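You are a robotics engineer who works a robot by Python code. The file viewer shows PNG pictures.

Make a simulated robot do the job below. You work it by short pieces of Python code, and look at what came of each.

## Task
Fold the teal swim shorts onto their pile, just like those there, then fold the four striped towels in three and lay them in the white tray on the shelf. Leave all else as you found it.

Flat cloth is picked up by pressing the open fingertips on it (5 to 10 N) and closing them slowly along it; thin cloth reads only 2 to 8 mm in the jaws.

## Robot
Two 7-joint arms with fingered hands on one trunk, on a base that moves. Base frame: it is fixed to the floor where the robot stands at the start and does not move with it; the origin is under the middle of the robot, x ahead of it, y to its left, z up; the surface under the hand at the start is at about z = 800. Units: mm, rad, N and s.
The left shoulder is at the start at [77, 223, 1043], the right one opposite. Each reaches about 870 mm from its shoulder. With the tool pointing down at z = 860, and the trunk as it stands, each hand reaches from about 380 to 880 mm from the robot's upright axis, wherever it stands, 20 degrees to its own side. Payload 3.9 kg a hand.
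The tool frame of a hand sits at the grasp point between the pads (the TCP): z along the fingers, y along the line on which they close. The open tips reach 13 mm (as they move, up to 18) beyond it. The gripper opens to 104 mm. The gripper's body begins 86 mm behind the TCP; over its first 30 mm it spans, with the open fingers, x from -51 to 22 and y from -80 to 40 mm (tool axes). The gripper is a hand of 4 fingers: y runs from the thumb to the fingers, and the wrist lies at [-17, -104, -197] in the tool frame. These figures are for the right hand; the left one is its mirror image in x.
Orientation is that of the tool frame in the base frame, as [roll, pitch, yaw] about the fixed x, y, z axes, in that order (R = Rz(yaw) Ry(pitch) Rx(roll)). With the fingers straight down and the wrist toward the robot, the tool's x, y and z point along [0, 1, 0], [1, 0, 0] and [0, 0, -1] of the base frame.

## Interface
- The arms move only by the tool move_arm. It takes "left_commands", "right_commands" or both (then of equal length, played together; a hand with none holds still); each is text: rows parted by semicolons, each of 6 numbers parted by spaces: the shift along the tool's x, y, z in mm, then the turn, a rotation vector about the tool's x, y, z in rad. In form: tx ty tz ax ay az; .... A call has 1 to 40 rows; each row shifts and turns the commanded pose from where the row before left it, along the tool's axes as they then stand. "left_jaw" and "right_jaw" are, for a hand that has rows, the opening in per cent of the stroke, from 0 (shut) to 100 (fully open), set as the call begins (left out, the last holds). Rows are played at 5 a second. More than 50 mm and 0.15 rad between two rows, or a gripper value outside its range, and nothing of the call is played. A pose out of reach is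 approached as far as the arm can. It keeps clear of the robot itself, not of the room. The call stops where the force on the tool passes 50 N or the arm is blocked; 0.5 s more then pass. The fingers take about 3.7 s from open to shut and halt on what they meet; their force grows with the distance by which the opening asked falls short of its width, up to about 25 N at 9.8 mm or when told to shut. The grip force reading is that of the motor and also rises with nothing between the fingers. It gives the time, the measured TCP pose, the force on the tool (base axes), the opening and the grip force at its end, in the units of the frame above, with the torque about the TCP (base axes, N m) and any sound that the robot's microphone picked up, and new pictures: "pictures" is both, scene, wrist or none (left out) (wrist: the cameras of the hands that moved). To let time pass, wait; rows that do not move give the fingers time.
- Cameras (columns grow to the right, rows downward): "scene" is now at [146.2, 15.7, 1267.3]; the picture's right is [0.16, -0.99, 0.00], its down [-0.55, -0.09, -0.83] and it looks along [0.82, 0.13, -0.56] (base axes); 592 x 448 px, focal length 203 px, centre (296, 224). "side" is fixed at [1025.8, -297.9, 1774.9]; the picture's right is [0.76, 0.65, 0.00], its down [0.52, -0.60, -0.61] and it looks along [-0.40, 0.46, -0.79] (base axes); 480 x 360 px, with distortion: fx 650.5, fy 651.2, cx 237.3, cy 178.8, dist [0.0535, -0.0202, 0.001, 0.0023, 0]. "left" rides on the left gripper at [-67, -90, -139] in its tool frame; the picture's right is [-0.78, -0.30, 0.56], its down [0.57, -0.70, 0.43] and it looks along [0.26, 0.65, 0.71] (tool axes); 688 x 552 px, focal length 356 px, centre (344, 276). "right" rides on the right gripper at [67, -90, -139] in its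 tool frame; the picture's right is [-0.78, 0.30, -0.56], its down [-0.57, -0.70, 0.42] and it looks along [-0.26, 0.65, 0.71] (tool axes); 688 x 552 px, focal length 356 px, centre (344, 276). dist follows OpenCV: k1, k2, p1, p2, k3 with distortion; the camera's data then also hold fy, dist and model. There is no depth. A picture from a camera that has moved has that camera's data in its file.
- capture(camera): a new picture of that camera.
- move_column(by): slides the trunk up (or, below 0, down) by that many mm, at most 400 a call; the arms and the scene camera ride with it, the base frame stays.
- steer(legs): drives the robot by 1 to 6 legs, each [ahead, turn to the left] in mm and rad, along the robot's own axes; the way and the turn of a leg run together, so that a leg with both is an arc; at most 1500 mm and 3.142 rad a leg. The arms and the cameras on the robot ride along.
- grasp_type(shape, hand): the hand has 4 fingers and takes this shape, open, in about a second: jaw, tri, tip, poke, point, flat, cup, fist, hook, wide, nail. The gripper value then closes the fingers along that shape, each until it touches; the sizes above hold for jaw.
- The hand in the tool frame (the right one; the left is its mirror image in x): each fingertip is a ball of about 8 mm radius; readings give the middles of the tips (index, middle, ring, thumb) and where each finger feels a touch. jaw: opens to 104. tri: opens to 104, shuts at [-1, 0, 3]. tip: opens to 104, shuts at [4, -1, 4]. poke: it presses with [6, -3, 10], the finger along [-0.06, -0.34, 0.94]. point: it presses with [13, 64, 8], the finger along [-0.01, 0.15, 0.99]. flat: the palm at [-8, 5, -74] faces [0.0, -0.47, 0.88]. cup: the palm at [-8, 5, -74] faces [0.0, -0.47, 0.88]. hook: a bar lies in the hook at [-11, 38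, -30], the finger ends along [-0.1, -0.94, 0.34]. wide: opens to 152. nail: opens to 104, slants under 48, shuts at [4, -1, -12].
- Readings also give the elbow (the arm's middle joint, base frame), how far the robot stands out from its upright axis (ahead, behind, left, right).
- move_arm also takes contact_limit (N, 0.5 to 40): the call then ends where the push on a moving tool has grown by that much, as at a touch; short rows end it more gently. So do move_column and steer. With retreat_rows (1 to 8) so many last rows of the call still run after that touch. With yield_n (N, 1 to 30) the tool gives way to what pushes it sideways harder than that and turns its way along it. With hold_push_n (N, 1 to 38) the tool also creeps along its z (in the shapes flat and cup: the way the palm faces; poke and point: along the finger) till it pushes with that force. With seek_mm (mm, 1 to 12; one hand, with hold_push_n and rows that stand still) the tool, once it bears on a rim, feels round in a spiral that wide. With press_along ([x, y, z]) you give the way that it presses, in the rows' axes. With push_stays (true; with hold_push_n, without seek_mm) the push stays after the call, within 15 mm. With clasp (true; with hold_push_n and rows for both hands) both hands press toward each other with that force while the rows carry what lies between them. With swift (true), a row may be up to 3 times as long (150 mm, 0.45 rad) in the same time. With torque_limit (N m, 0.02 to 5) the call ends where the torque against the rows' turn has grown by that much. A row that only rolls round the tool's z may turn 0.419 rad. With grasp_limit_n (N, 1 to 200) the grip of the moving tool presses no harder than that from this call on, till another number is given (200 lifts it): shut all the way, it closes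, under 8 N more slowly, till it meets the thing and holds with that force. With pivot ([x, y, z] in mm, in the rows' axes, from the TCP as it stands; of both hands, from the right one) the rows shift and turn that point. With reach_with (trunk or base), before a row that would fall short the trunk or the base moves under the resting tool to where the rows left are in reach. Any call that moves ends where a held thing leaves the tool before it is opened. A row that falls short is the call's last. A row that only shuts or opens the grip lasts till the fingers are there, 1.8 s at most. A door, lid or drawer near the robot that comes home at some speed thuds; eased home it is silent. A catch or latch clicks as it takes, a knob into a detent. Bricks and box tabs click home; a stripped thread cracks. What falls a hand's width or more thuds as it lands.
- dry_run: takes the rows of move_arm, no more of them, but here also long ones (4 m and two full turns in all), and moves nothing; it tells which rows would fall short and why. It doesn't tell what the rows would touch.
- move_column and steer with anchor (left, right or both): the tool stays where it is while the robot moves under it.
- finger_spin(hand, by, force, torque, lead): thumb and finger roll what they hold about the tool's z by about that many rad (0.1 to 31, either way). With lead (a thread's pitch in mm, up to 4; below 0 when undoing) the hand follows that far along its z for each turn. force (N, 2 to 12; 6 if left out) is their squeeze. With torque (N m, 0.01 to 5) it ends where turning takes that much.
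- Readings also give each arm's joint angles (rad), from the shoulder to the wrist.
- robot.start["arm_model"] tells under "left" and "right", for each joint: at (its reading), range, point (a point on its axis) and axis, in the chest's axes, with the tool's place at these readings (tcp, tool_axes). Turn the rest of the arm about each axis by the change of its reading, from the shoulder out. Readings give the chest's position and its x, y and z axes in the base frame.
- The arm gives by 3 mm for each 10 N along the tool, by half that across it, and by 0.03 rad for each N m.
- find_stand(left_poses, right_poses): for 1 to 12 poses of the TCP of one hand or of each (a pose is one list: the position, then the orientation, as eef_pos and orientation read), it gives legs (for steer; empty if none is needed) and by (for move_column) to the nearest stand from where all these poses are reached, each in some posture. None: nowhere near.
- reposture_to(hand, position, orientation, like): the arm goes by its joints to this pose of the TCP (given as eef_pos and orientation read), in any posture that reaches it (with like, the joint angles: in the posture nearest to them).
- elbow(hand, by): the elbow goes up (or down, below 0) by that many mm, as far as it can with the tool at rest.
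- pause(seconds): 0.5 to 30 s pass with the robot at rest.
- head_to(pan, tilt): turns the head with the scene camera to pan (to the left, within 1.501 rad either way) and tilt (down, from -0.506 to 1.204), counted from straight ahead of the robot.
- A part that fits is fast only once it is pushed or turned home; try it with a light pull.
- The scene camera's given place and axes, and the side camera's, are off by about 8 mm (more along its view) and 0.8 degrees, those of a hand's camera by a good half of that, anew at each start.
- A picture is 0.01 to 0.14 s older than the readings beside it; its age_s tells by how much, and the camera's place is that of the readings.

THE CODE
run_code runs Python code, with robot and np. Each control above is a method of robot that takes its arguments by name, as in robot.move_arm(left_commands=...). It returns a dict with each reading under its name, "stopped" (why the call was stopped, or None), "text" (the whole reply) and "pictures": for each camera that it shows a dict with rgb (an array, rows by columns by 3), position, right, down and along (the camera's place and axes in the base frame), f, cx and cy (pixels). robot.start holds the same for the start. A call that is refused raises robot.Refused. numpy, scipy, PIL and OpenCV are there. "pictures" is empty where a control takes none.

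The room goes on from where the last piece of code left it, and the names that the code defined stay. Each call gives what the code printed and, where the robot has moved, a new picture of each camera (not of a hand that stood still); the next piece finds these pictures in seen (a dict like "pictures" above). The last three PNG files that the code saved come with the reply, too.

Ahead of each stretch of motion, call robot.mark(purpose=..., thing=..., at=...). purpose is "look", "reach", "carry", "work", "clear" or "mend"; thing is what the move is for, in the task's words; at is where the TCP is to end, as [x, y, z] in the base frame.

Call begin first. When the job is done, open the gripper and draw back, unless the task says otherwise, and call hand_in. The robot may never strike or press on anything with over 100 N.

Request:
begin()

```text
The code runs in /workdir/runs/start0.
time: 0.0
left_eef_pos: [505.8, 330.9, 991.9]
left_orientation: [-3.14, 0.0, 1.567]
left_wrist_force: [0.0, 0.0, 0.0]
left_ft_torque: [0.0, 0.0, 0.0]
left_opening: 103.7
left_gripper_force: 0.1
left_shape: jaw
left_fingertips: [[-12.2, 58.2, 3.5], [10.7, 59.4, 4.1], [35.1, 60.2, -0.3], [-0.3, -60.1, 1.3]]
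left_joint angles: [0.347, 1.255, 0.175, 2.255, 1.206, -1.672, 0.681]
left_elbow: [160.0, 493.0, 977.0]
right_eef_pos: [500.7, -69.0, 957.5]
right_orientation: [3.136, -0.002, 1.574]
right_wrist_force: [0.0, 0.0, 0.0]
right_ft_torque: [0.0, 0.0, 0.0]
right_opening: 103.7
right_gripper_force: 0.1
right_shape: jaw
right_fingertips: [[11.4, 58.7, 3.1], [-10.7, 59.9, 4.1], [-35.1, 59.0, 0.1], [-0.4, -60.7, 1.3]]
right_joint angles: [1.349, 1.105, -0.859, 2.021, -1.96, 1.597, -2.004]
right_elbow: [306.1, -410.8, 1087.2]
trunk travel left (down, up): [-495.0, 445.0]
robot x, y, heading: [-1.2, 1.9, 0.004]
stands out: [580.0, 240.0, 570.0, 480.0]
chest position: [0.2, -0.1, 1041.9]
chest axes: [[1.0, 0.0, -0.0002], [0.0, 1.0, -0.0001], [0.0002, 0.0001, 1.0]]
head pan, tilt: [0.161, 0.595]
at 0 s; pictures: scene, right, left, side
```

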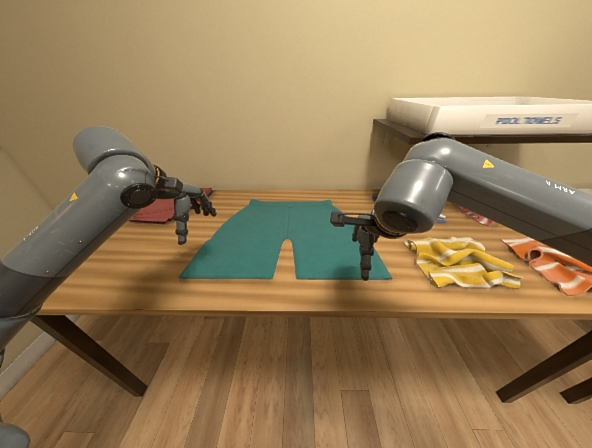

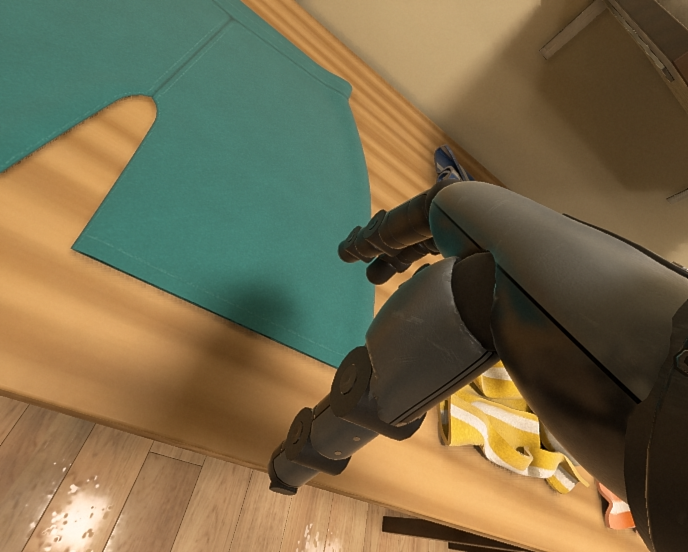

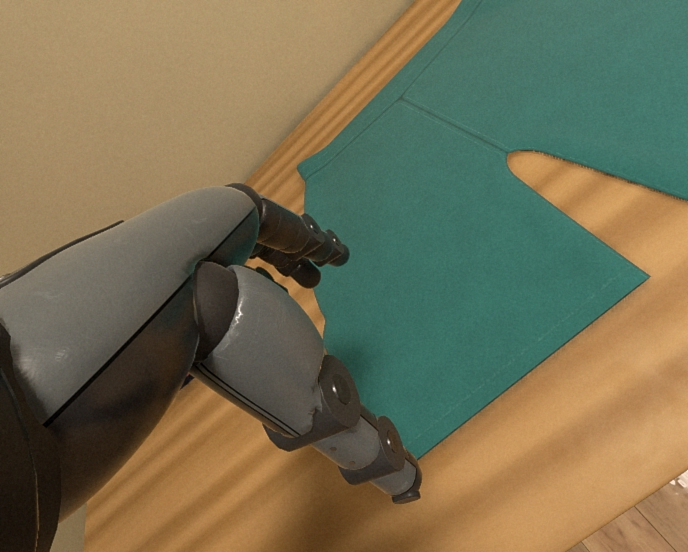

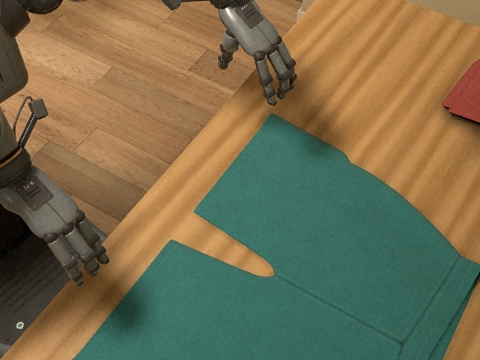

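```python
import os, json
from PIL import Image
print(os.getcwd())
S=robot.start
for k,v in S.items():
    if k not in('pictures','text'): print(k, v)
for c,p in S['pictures'].items():
    print(c,{k:v for k,v in p.items() if k!='rgb'})
def sv(p,name,scale=2,box=None):
    im=Image.fromarray(np.asarray(p['rgb']).astype(np.uint8))
    if box: im=im.crop(box)
    im=im.resize((int(im.width*scale),int(im.height*scale)),Image.LANCZOS)
    im.save(name)
sv(S['pictures']['scene'],'a.png',2.5)
sv(S['pictures']['side'],'b.png',2.5)
```

```text
/workdir/runs/start0
stopped None
time 0.0
left_eef_pos [505.8, 330.9, 991.9]
left_orientation [-3.14, 0.0, 1.567]
left_wrist_force [0.0, 0.0, 0.0]
left_ft_torque [0.0, 0.0, 0.0]
left_opening 103.7
left_gripper_force 0.1
left_shape jaw
left_fingertips [[-12.2, 58.2, 3.5], [10.7, 59.4, 4.1], [35.1, 60.2, -0.3], [-0.3, -60.1, 1.3]]
left_joint angles [0.347, 1.255, 0.175, 2.255, 1.206, -1.672, 0.681]
left_elbow [160.0, 493.0, 977.0]
right_eef_pos [500.7, -69.0, 957.5]
right_orientation [3.136, -0.002, 1.574]
right_wrist_force [0.0, 0.0, 0.0]
right_ft_torque [0.0, 0.0, 0.0]
right_opening 103.7
right_gripper_force 0.1
right_shape jaw
right_fingertips [[11.4, 58.7, 3.1], [-10.7, 59.9, 4.1], [-35.1, 59.0, 0.1], [-0.4, -60.7, 1.3]]
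right_joint angles [1.349, 1.105, -0.859, 2.021, -1.96, 1.597, -2.004]
right_elbow [306.1, -410.8, 1087.2]
trunk travel left (down, up) [-495.0, 445.0]
robot x, y, heading [-1.2, 1.9, 0.004]
stands out [580.0, 240.0, 570.0, 480.0]
chest position [0.2, -0.1, 1041.9]
chest axes [[1.0, 0.0, -0.0002], [0.0, 1.0, -0.0001], [0.0002, 0.0001, 1.0]]
head pan, tilt [0.161, 0.595]
arm_model {'left': {'at': [0.3475, 1.25419, 0.17471, 2.25566, 1.20655, -1.67255, 0.68085], 'range': [[-1.15192, 2.96706], [-0.40143, 2.56563], [-2.56563, 2.56563], [0.03491, 2.51327], [-2.86234, 2.86234], [-2.00713, 2.00713], [-3.00197, 3.00197]], 'point': [[69.8, 153.5, 0.1], [76.8, 222.6, 1.3], [93.9, 304.2, -22.9], [159.9, 493.2, -64.9], [241.5, 445.6, -2.8], [401.3, 347.9, 147.0], [434.3, 347.8, 103.0]], 'axis': [[0.0, -0.9553, -0.2956], [0.9402, -0.1007, 0.3255], [-0.197, -0.9401, 0.2782], [0.4372, -0.3382, -0.8334], [-0.555, 0.6277, -0.5459], [-0.5055, -0.7756, -0.3779], [-0.6009, 0.0022, 0.7994]], 'slides': [False, False, False, False, False, False, False], 'tcp': [505.4, 330.7, -49.7], 'tool_axes': [[0.0031, 1.0, -0.0004], [1.0, -0.0031, -0.0012], [-0.0012, -0.0004, -1.0]]}, 'right': {'at': [1.34966, 1.10514, -0.85835, 2.02022, -1.95913, 1.59628, -2.00399], 'range': [[-1.15192, 2.96706], [-0.40143, 2.56563], [-2.56563, 2.56563], [0.03491, 2.51327], [-2.86234, 2.86234], [-2.00713, 2.00713], [-3.00197, 3.00197]], 'point': [[69.8, -153.6, 0.1], [89.9, -218.4, 15.4], [148.5, -282.0, 21.3], [305.5, -411.1, 45.2], [366.7, -323.3, 81.6], [395.1, -87.1, 112.0], [428.4, -86.8, 68.2]], 'axis': [[0.0, -0.9554, 0.2954], [-0.2192, -0.2883, -0.9321], [0.6761, -0.7337, 0.0679], [-0.294, -0.1841, 0.9379], [0.3148, 0.9079, 0.2769], [-0.7239, 0.4183, -0.5486], [0.6057, 0.0047, -0.7957]], 'slides': [False, False, False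, False, False, False, False], 'tcp': [500.4, -69.3, -84.0], 'tool_axes': [[-0.0042, 1.0, 0.0027], [1.0, 0.0042, 0.0048], [0.0048, 0.0028, -1.0]]}}
scene {'position': array([ 146.2,   15.7, 1267.3]), 'right': array([ 0.1603, -0.9871,  0.    ]), 'down': array([-0.5541, -0.09  , -0.8276]), 'along': array([ 0.8169,  0.1327, -0.5613]), 'f': 203.2, 'cx': 296.0, 'cy': 224.0, 'age_s': 0.123}
right {'position': array([ 409.8,   -2.6, 1096.7]), 'right': array([ 0.2966, -0.7764,  0.556 ]), 'down': array([-0.6979, -0.5737, -0.4288]), 'along': array([ 0.6519, -0.2608, -0.712 ]), 'f': 356.0, 'cx': 344.0, 'cy': 276.0, 'age_s': 0.109}
left {'position': array([ 415.7,  263.8, 1130.8]), 'right': array([-0.3006, -0.7748, -0.556 ]), 'down': array([-0.6999,  0.5753, -0.4233]), 'along': array([ 0.6479,  0.2619, -0.7153]), 'f': 356.0, 'cx': 344.0, 'cy': 276.0, 'age_s': 0.106}
side {'position': array([1025.8, -297.9, 1774.9]), 'right': array([0.7559, 0.6547, 0.    ]), 'down': array([ 0.5199, -0.6003, -0.6078]), 'along': array([-0.3979,  0.4594, -0.7941]), 'f': 650.5, 'cx': 237.3, 'cy': 178.8, 'fy': 651.2, 'dist': array([ 0.0535, -0.0202,  0.001 ,  0.0023,  0.    ]), 'model': 'radial', 'age_s': 0.126}
at 0 s; pictures: a.png, b.png
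```

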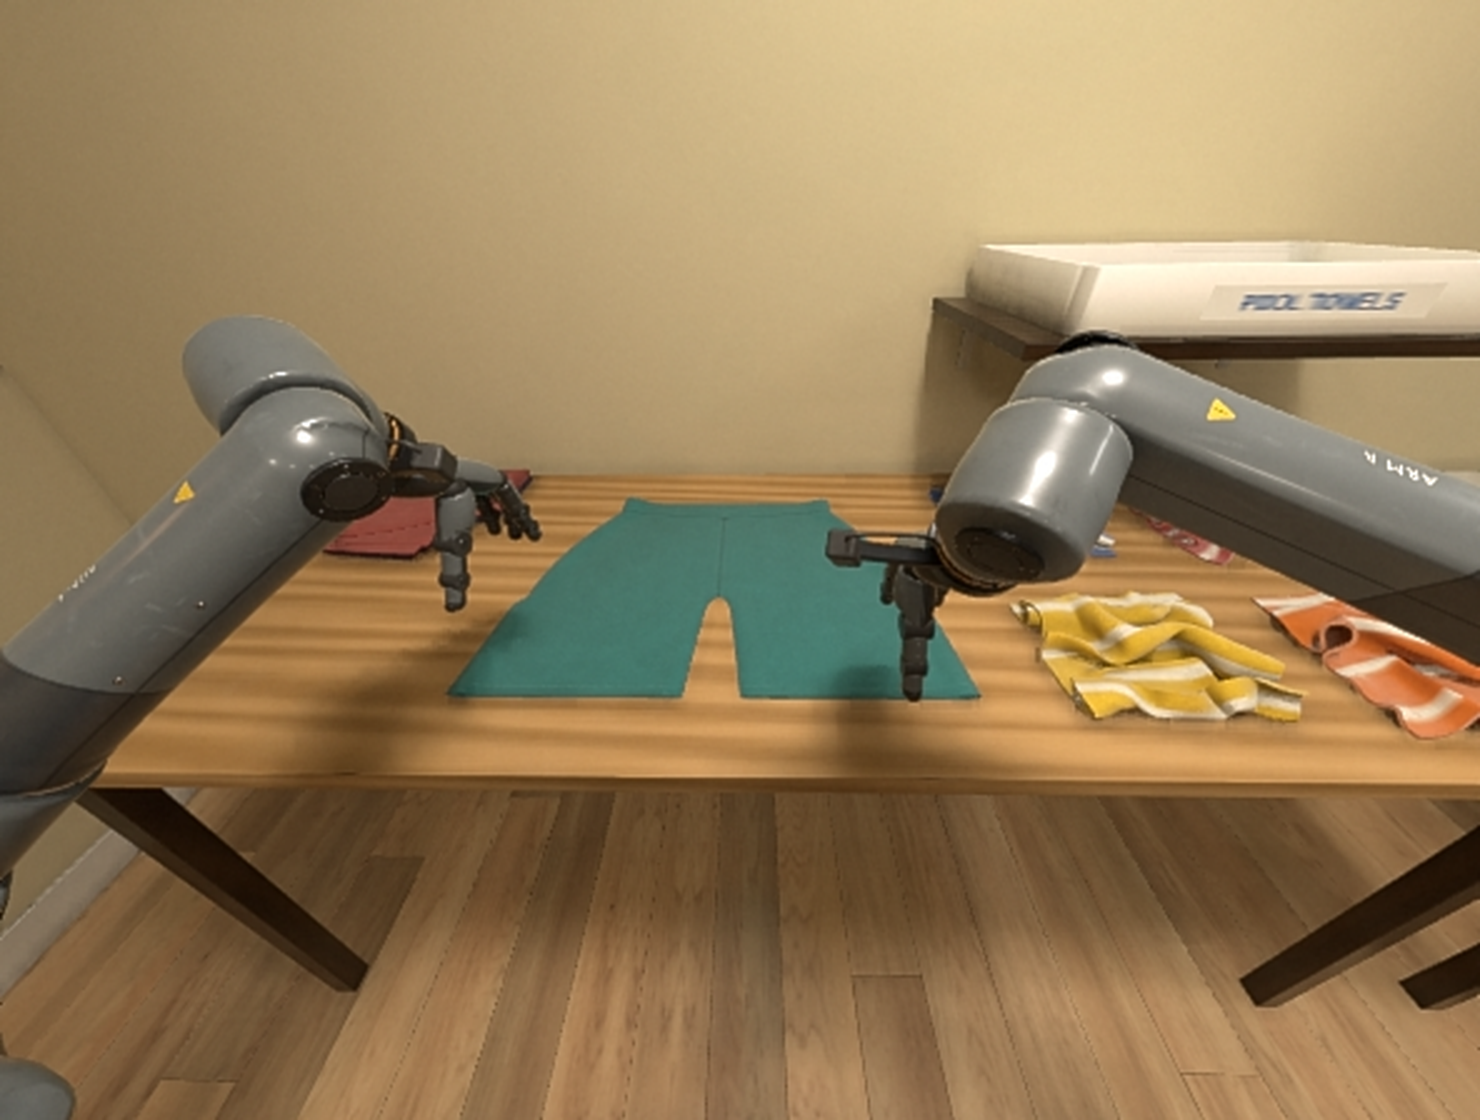

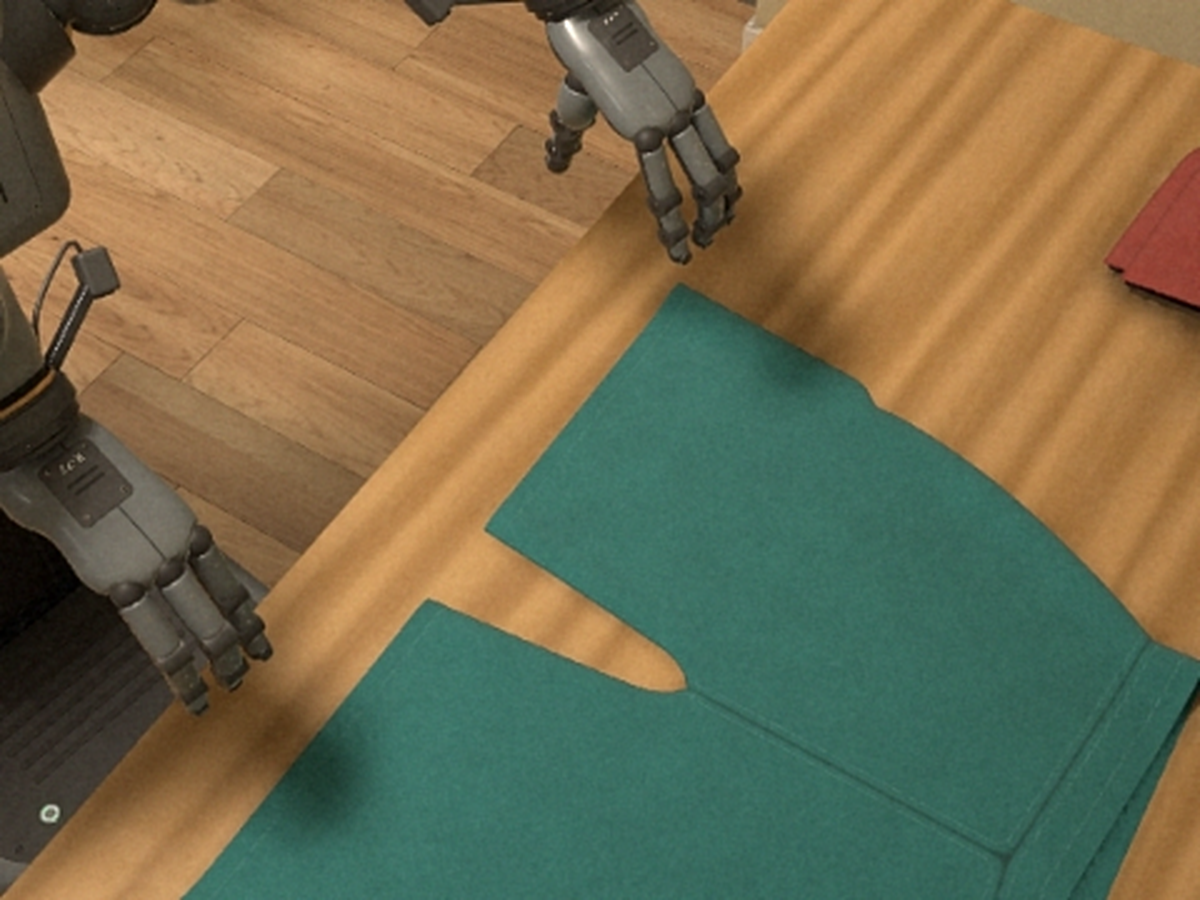

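```python
import cv2
from scipy.spatial.transform import Rotation as Rot
from PIL import ImageDraw
def ray(p,u,v):
    fx=p['f']; fy=p.get('fy',fx)
    x=(u-p['cx'])/fx; y=(v-p['cy'])/fy
    if 'dist' in p and p['dist'] is not None:
        K=np.array([[fx,0,p['cx']],[0,fy,p['cy']],[0,0,1.]])
        x,y=cv2.undistortPoints(np.array([[[u,v]]],float),K,np.array(p['dist'],float))[0,0]
    d=np.array(p['along'])+x*np.array(p['right'])+y*np.array(p['down'])
    return np.array(p['position'],float),d/np.linalg.norm(d)
def bp(p,u,v,z=800):
    o,d=ray(p,u,v); return o+d*(z-o[2])/d[2]
def proj(p,P):
    P=np.asarray(P,float); q=P-np.array(p['position'])
    Z=q@np.array(p['along']); x=q@np.array(p['right'])/Z; y=q@np.array(p['down'])/Z
    if 'dist' in p and p['dist'] is not None:
        k1,k2,p1,p2,k3=p['dist']; r2=x*x+y*y
        c=1+k1*r2+k2*r2**2+k3*r2**3
        x,y=x*c+2*p1*x*y+p2*(r2+2*x*x), y*c+p1*(r2+2*y*y)+2*p2*x*y
    u=p['cx']+p['f']*x; v=p['cy']+p.get('fy',p['f'])*y
    u=np.where(Z>1,u,-1e4)
    return np.stack([u,v],-1)
def tri(*obs):
    A=np.zeros((3,3));b=np.zeros(3)
    for p,u,v in obs:
        o,d=ray(p,u,v); M=np.eye(3)-np.outer(d,d); A+=M;b+=M@o
    X=np.linalg.solve(A,b)
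    return X,[np.round(proj(p,X)-[u,v],1) for p,u,v in obs]
def ortho(p,name,xr,yr,z=800,s=1.0,grid=100,marks=()):
    # up = +x, left = +y
    H=int((xr[1]-xr[0])*s);W=int((yr[1]-yr[0])*s)
    xs=xr[1]-np.arange(H)/s; ys=yr[1]-np.arange(W)/s
    X,Y=np.meshgrid(xs,ys,indexing='ij')
    uv=proj(p,np.stack([X,Y,np.full_like(X,z)],-1)).astype(np.float32)
    im=cv2.remap(np.asarray(p['rgb']).astype(np.uint8),uv[...,0],uv[...,1],cv2.INTER_CUBIC)
    I=Image.fromarray(im); d=ImageDraw.Draw(I,'RGBA')
    if grid:
        for x in range(int(np.ceil(xr[0]/grid))*grid,int(xr[1])+1,grid):
            r=(xr[1]-x)*s; d.line([(0,r),(W,r)],fill=(255,255,255,70)); d.text((2,r+1),str(x),fill=(255,255,255,255))
        for y in range(int(np.ceil(yr[0]/grid))*grid,int(yr[1])+1,grid):
            c=(yr[1]-y)*s; d.line([(c,0),(c,H)],fill=(255,255,255,70)); d.text((c+2,2),str(y),fill=(255,255,255,255))
    for m in marks:
        r=(xr[1]-m[0])*s;c=(yr[1]-m[1])*s; d.ellipse([c-3,r-3,c+3,r+3],outline=(255,0,255,255))
    if name: I.save(name)
    return I
P0=S['pictures']
ortho(P0['scene'],'a.png',(300,1250),(-1000,900),s=0.8)
ortho(P0['side'],'b.png',(300,1150),(-300,800),s=1)
# shorts corners
sc,sd,L,R=P0['scene'],P0['side'],P0['left'],P0['right']
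print('crotch',tri((sc,719/2.5,597/2.5),(sd,687/2.5,686/2.5),(L,507,153),(R,153,96)))
print('Linner',tri((sc,683/2.5,697/2.5),(sd,486/2.5,529/2.5),(L,649,276)))
print('Rinner',tri((sc,741/2.5,698/2.5),(sd,429/2.5,600/2.5),(R,72,248)))
print('Louter',tri((sc,447/2.5,695/2.5),(sd,681/2.5,283/2.5)))
for n,(u,v) in dict(Lo=(447,695),Li=(683,697),Ri=(741,698),Ro=(981,698),cr=(719,597),WL=(627,498),WR=(827,500),t0=(100,773),t1=(1400,783),back=(700,475)).items():
    print(n,bp(sc,u/2.5,v/2.5).round())
```

```text
crotch (array([717.19685174, 149.35991671, 806.20688117]), [array([-2.7, -0.3]), array([-2.1, -0.6]), array([-3.1, -1.9]), array([8.6, 8.4])])
Linner (array([527.91427176, 151.44644878, 802.88750371]), [array([-2.3,  0.5]), array([-2.5,  1.6]), array([-3.1, -5.6])])
Rinner (array([538.36779003,  87.08607773, 805.14620782]), [array([-3. , -0.5]), array([-0.7, -1.3]), array([14.8,  6.5])])
Louter (array([488.72459892, 424.78341997, 807.87187342]), [array([-2.6, -1.3]), array([-1.8,  3.5])])
Lo [491. 421. 800.]
Li [533. 146. 800.]
Ri [543.  79. 800.]
Ro [ 588. -198.  800.]
cr [725. 141. 800.]
WL [1008.  384.  800.]
WR [1063.  -10.  800.]
t0 [343. 704. 800.]
t1 [ 541. -585.  800.]
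back [1138.  265.  800.]
at 0 s; pictures: a.png, b.png
```

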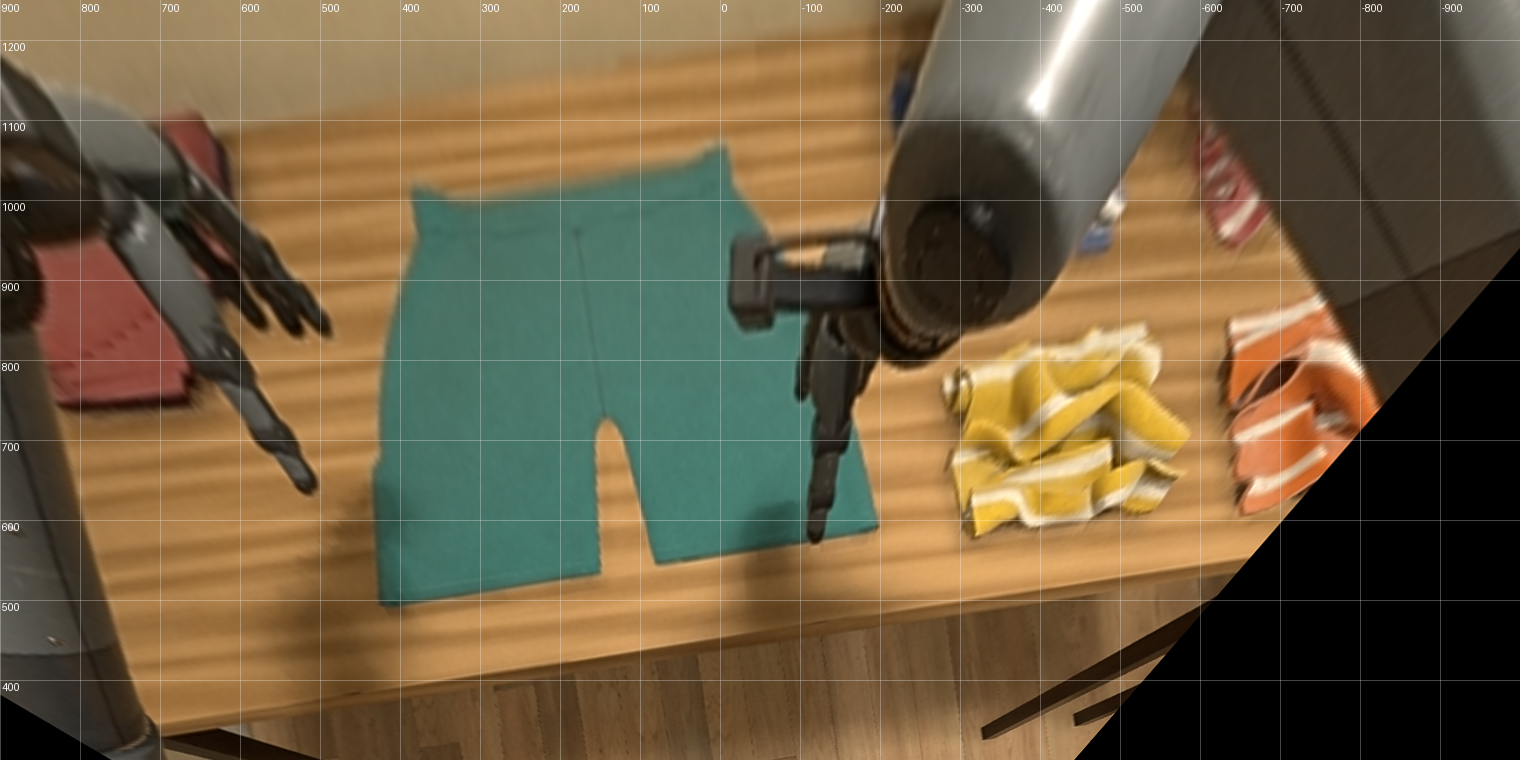

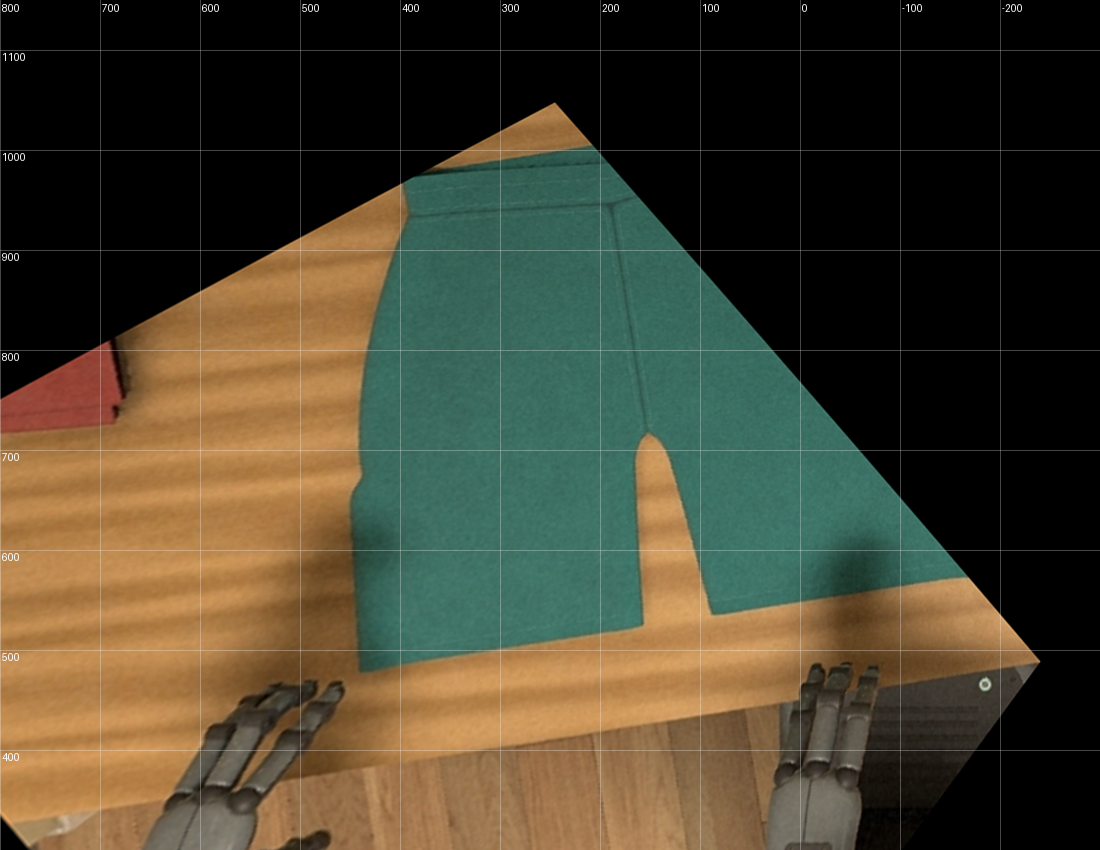

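```python
from scipy.spatial.transform import Slerp
from scipy.interpolate import PchipInterpolator
ST={'r':S}
TH=0.153
Rt=Rot.from_euler('z',TH).as_matrix()
def T2B(u,v,z): return Rt@np.array([u,v,z],float)
def B2T(p): return Rt.T@np.asarray(p,float)
R0=np.array([[0,1,0],[1,0,0],[0,0,-1.]])
def ori(yaw=0,pitch=0,roll=0):
    # yaw: heading of tool y in table frame; pitch>0: fingers lean forward (toward tool y); roll: about tool y heading
    return Rot.from_euler('z',TH+yaw).as_matrix()@Rot.from_euler('y',-pitch).as_matrix()@Rot.from_euler('x',roll).as_matrix()@R0
def pose(h,r=None):
    r=r or ST['r']
    return np.array(r[h+'_eef_pos'],float),Rot.from_euler('xyz',r[h+'_orientation']).as_matrix()
def eul(Rm): return Rot.from_matrix(Rm).as_euler('xyz').tolist()
def upd(r):
    if 'left_eef_pos' in r: ST['r']=r
    return r
def rows_from(p0,Rm0,poses):
    out=[];p,Rm=p0,Rm0
    for q,Rq in poses:
        t=Rm.T@(q-p); a=Rot.from_matrix(Rm.T@Rq).as_rotvec()
        out.append(' '.join('%.2f'%x for x in t)+' '+' '.join('%.5f'%x for x in a)); p,Rm=q,Rq
    return '; '.join(out)
def plan(wp,step=40,astep=0.12,ease=True,start=None,nmin=1):
    # wp: {hand:[(pos,R),...]} equal lengths; returns {hand:[poses]}
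    hs=list(wp); full={h:[(start or {}).get(h) or pose(h)]+list(wp[h]) for h in hs}
    n=len(full[hs[0]]); seg=[]
    for i in range(n-1):
        seg.append(max(1e-3,max(max(np.linalg.norm(full[h][i+1][0]-full[h][i][0])/step,Rot.from_matrix(full[h][i][1].T@full[h][i+1][1]).magnitude()/astep) for h in hs)))
    t=np.r_[0,np.cumsum(seg)]; N=max(nmin,int(np.ceil(t[-1]))+(1 if ease and t[-1]>2 else 0))
    while True:
        w=np.ones(N)
        if ease and N>3: w[0]=0.55; w[-1]=0.45
        ts=np.clip(np.cumsum(w)/w.sum()*t[-1],0,t[-1]); out={}; ok=True
        for h in hs:
            Pp=np.array([q for q,_ in full[h]])
            f=PchipInterpolator(t,Pp) ; sl=Slerp(t,Rot.from_matrix(np.array([m for _,m in full[h]])))
            out[h]=list(zip(f(ts),sl(ts).as_matrix()))
            pp=[full[h][0]]+out[h]
            for a,b in zip(pp[:-1],pp[1:]):
                if np.linalg.norm(a[0]-b[0])>49 or Rot.from_matrix(a[1].T@b[1]).magnitude()>0.147: ok=False
        if ok: return out
        N+=1
def brief(r,hs=('left','right')):
    s='t=%.1f stopped=%s'%(r['time'],r['stopped'])
    for h in hs:
        p,Rm=pose(h,r)
        s+='\n %s T%s y%s z%s F%s open %s gf %s'%(h,B2T(p).round(1),(Rt.T@Rm[:,1]).round(2),(Rt.T@Rm[:,2]).round(2),r[h+'_wrist_force'],r[h+'_opening'],r[h+'_gripper_force'])
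        s+='\n    q%s elbow%s'%(r[h+'_joint angles'],B2T(r[h+'_elbow']).round())
    x=r['robot x, y, heading']; s+='\n base T%s hd %.3f chest z %.0f'%(B2T([x[0],x[1],0])[:2].round(),x[2]-TH,r['chest position'][2])
    print(s)
    known=set(S.keys())
    for k,v in r.items():
        if k not in known: print('  ',k,':',v)
def go(wp,step=40,astep=0.12,ease=True,dry=False,hold=0,quiet=False,nmin=1,**kw):
    pl=plan(wp,step,astep,ease,nmin=nmin)
    for h in pl: pl[h]+= [pl[h][-1]]*hold
    args={h+'_commands':rows_from(*pose(h),pl[h]) for h in pl}
    if dry:
        r=robot.dry_run(**args); print(len(pl[h]),'rows:',r['text']); return r
    r=upd(robot.move_arm(**args,**kw))
    if not quiet: brief(r,list(wp))
    return r
def orthoT(p,name,ur,vr,z=800,s=1.0,grid=100,marks=()):
    q=dict(p)
    for k in('position','right','down','along'): q[k]=B2T(p[k])
    return ortho(q,name,ur,vr,z,s,grid,marks)
def bpT(p,u,v,z=800): return B2T(bp(p,u,v,z))
CAM={'left':(np.array([-67,-90,-139.]),np.array([-0.78,-0.30,0.56]),np.array([0.57,-0.70,0.43]),np.array([0.26,0.65,0.71])),
     'right':(np.array([67,-90,-139.]),np.array([-0.78,0.30,-0.56]),np.array([-0.57,-0.70,0.42]),np.array([-0.26,0.65,0.71]))}
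def camat(h,p,Rm):
    o,r_,d_,a_=CAM[h]; return dict(position=p+Rm@o,right=Rm@r_,down=Rm@d_,along=Rm@a_,f=356.,cx=344.,cy=276.)
pile=[T2B(830,555,830),T2B(830,780,830),T2B(1100,500,830),T2B(1100,780,830)]
for pos,o in [((690,620,1010),ori(0.6,0.25)),((720,600,1040),ori(0.6,0.3)),((700,640,1020),ori(0.5,0.3)),((740,620,1020),ori(0.7,0.45))]:
    print(proj(camat('left',T2B(*pos),o),pile).round().tolist())
    go({'left':[(T2B(*pos),o)]},dry=True)
orthoT(sc,'a.png',(400,1250),(-1100,900),s=0.75)
```

```text
[[584.0, 300.0], [373.0, 318.0], [633.0, 97.0], [418.0, 179.0]]
11 rows: every row is in reach
left fingertips at the last pose, as now bent (base frame): [[637.0, 749.0, 1022.0], [622.0, 766.0, 1021.0], [605.0, 783.0, 1025.0], [545.0, 678.0, 994.0]]
[[576.0, 361.0], [374.0, 361.0], [628.0, 152.0], [421.0, 218.0]]
11 rows: every row is in reach
left fingertips at the last pose, as now bent (base frame): [[670.0, 733.0, 1055.0], [655.0, 751.0, 1054.0], [638.0, 768.0, 1058.0], [578.0, 664.0, 1022.0]]
[[606.0, 318.0], [383.0, 349.0], [621.0, 123.0], [416.0, 208.0]]
12 rows: every row is in reach
left fingertips at the last pose, as now bent (base frame): [[646.0, 765.0, 1035.0], [633.0, 784.0, 1034.0], [618.0, 802.0, 1038.0], [548.0, 704.0, 1001.0]]
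[[646.0, 415.0], [400.0, 385.0], [733.0, 164.0], [469.0, 235.0]]
12 rows: every row is in reach
left fingertips at the last pose, as now bent (base frame): [[681.0, 759.0, 1043.0], [665.0, 775.0, 1043.0], [645.0, 789.0, 1046.0], [601.0, 685.0, 993.0]]
at 0 s; pictures: scene, side, a.png
```

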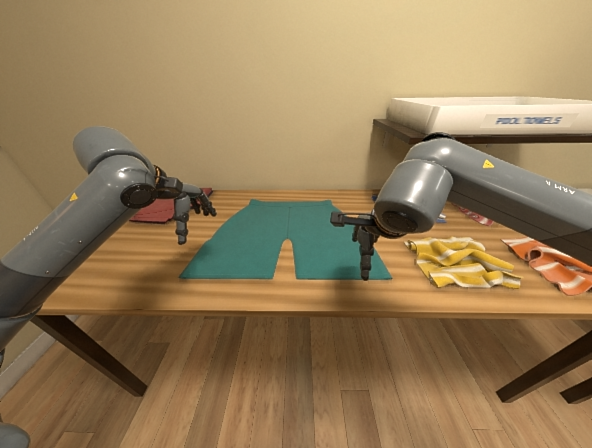

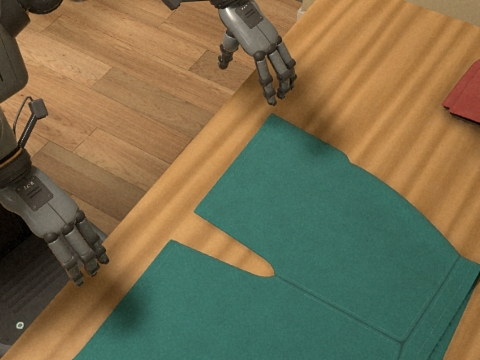

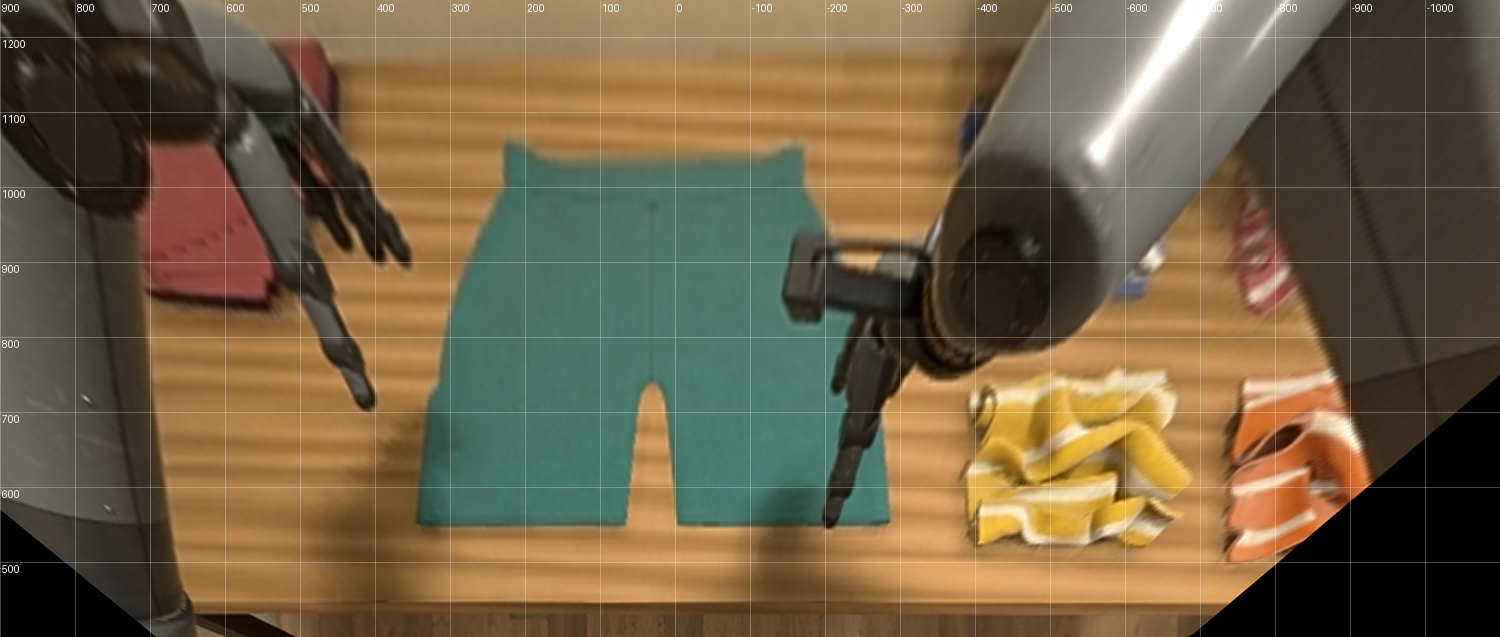

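```python
print(bpT(sd,420,5).round(),bpT(sd,479,27).round())
tgt=T2B(720,620,1020)
robot.mark(purpose='look',thing='pile of folded swim shorts',at=tgt.round().tolist())
r=go({'left':[(tgt,ori(0.55,0.22))]},pictures='both')
P1=r['pictures']
sv(P1['left'],'a.png',2)
sv(P1['scene'],'b.png',6,(100,160,260,260))
```

```text
[661. 844. 800.] [805. 839. 800.]
t=2.8 stopped=None
 left T[ 718.8  620.  1019.5] y[0.83 0.51 0.21] z[ 0.18  0.11 -0.98] F[0.2, 0.4, 0.1] open 103.7 gf 0.1
    q[0.846, 1.285, -0.173, 0.993, 0.775, -1.223, 0.393] elbow[ 298.  434. 1036.]
 base T[-1.  2.] hd -0.149 chest z 1042
   left joints allow a turn about the tool's z of : [0.524, -1.047]
at 3 s; pictures: scene, left, side, a.png, b.png
```

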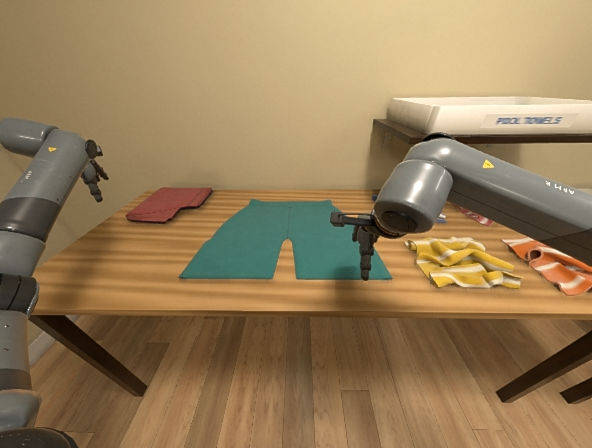

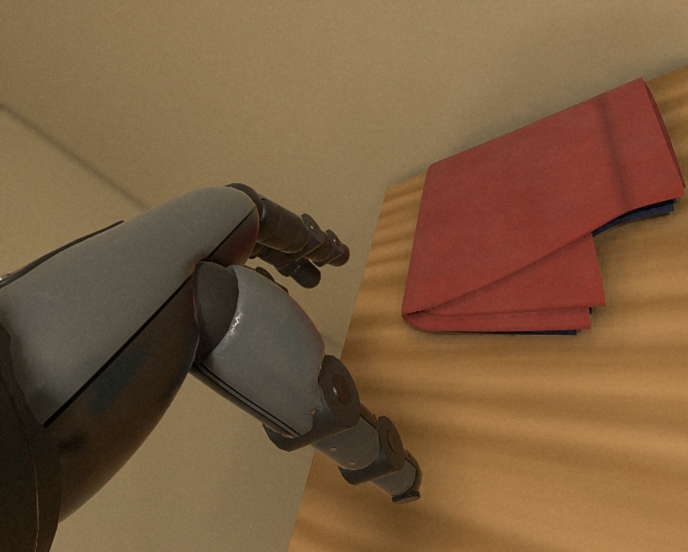

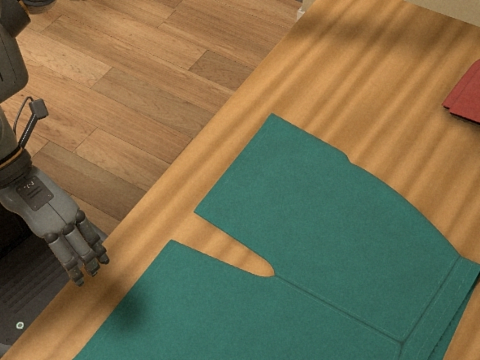

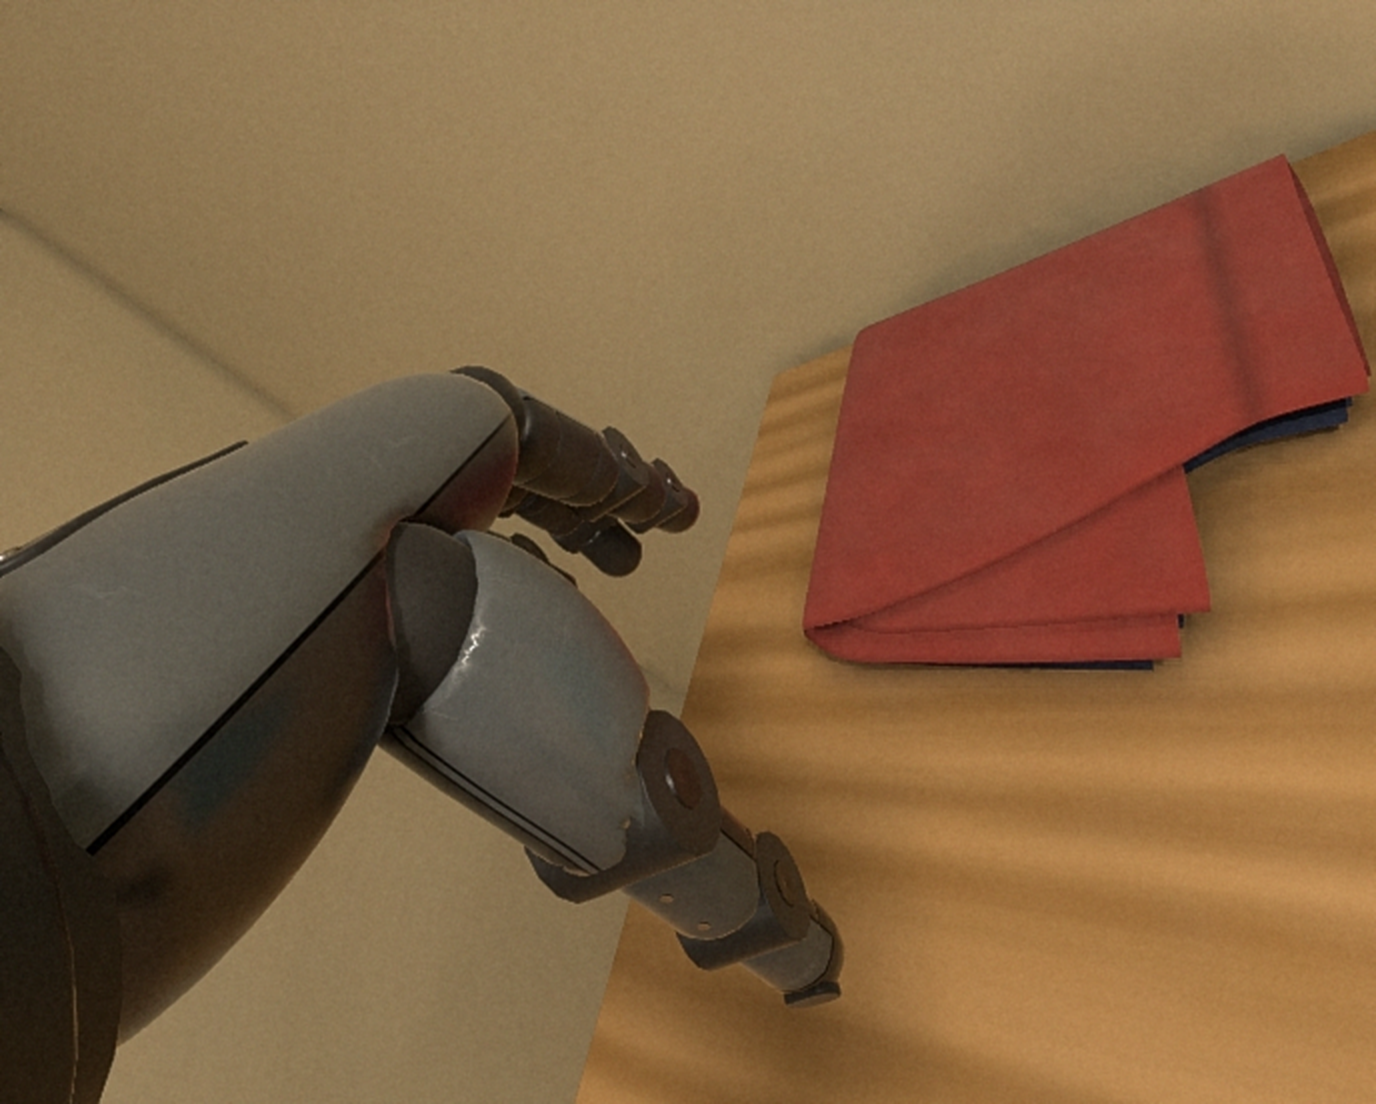

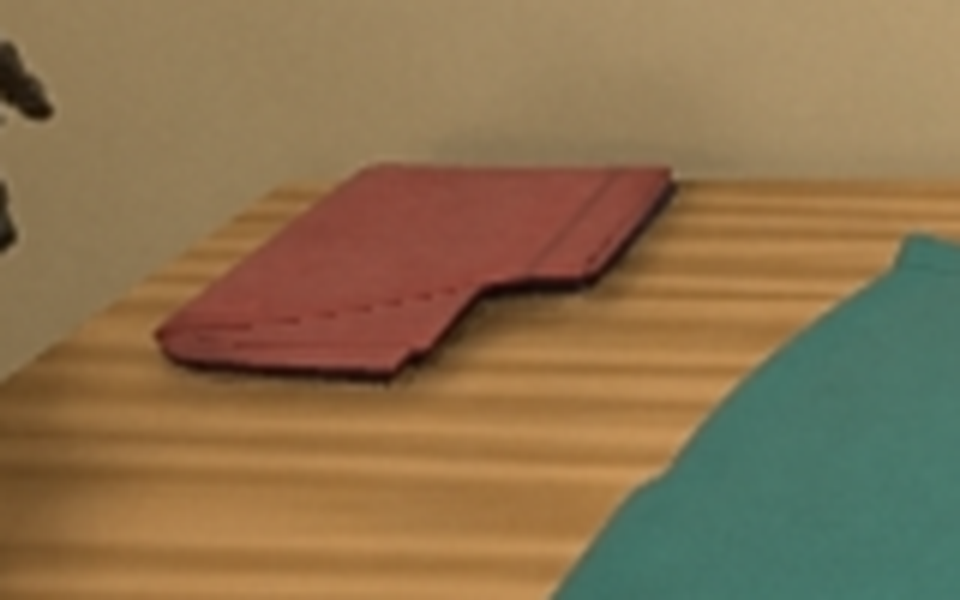

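```python
L1=P1['left'];sc1=P1['scene'];sd1=P1['side']
def s6(u,v): return (sc1,100+u/6-0.42,160+v/6-0.42)
for n,a,b in [('waist far',(1284,155),(671,168)),('waist near',(1366,388),(594,278)),('fold far',(860,330),(372,165)),('fold near',(804,626),(158,332)),('hem top',(1210,610),(410,352)),('hem low',(1179,657),(392,371))]:
    X,e=tri((L1,a[0]/2,a[1]/2),s6(*b)); print(n,B2T(X).round(),e)
print(B2T(tri((L1,605,305),(sd1,1131/2.5,286/2.5))[0]).round(),B2T(tri((L1,589.5,328.5),(sd1,1105/2.5,264/2.5))[0]).round())
orthoT(L1,'a.png',(780,1200),(420,850),z=825,s=2.5,grid=50)
sv(L1,'b.png',4,(388,180,688,360))
sv(sd1,'c.png',10,(420,45,480,135))
```

```text
Traceback (most recent call last):
  File "code5", line 2, in <module>
    L1=P1['left'];sc1=P1['scene'];sd1=P1['side']
                                      ~~^^^^^^^^
KeyError: 'side'
at 3 s; pictures: none, as the robot has not moved
```

```python
L1=P1['left'];sc1=P1['scene'];sd1=sd
def s6(u,v): return (sc1,100+u/6-0.42,160+v/6-0.42)
for n,a,b in [('waist far',(1284,155),(671,168)),('waist near',(1366,388),(594,278)),('fold far',(860,330),(372,165)),('fold near',(804,626),(158,332)),('hem top',(1210,610),(410,352)),('hem low',(1179,657),(392,371))]:
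    X,e=tri((L1,a[0]/2,a[1]/2),s6(*b)); print(n,B2T(X).round(),e)
print(B2T(tri((L1,605,305),(sd1,1131/2.5,286/2.5))[0]).round(),B2T(tri((L1,589.5,328.5),(sd1,1105/2.5,264/2.5))[0]).round())
orthoT(L1,'a.png',(780,1200),(420,850),z=825,s=2.5,grid=50)
sv(L1,'b.png',4,(388,180,688,360))
sv(sd1,'c.png',10,(420,45,480,135))
```

```text
waist far [1168.  461.  811.] [array([-0. , -0.1]), array([-0.,  0.])]
waist near [978. 459. 799.] [array([ 1.6, -3.9]), array([-0.4,  0.7])]
fold far [1194.  753.  799.] [array([ 0.4, -1.7]), array([-0.3,  0.4])]
fold near [881. 737. 809.] [array([ 5., -4.]), array([-2.3,  0.5])]
hem top [855. 532. 812.] [array([ 0.3, -0.5]), array([-0.1,  0.1])]
hem low [842. 544. 802.] [array([ 2.8, -3.8]), array([-0.9,  0.6])]
[854. 533. 817.] [829. 544. 819.]
at 3 s; pictures: a.png, b.png, c.png
```

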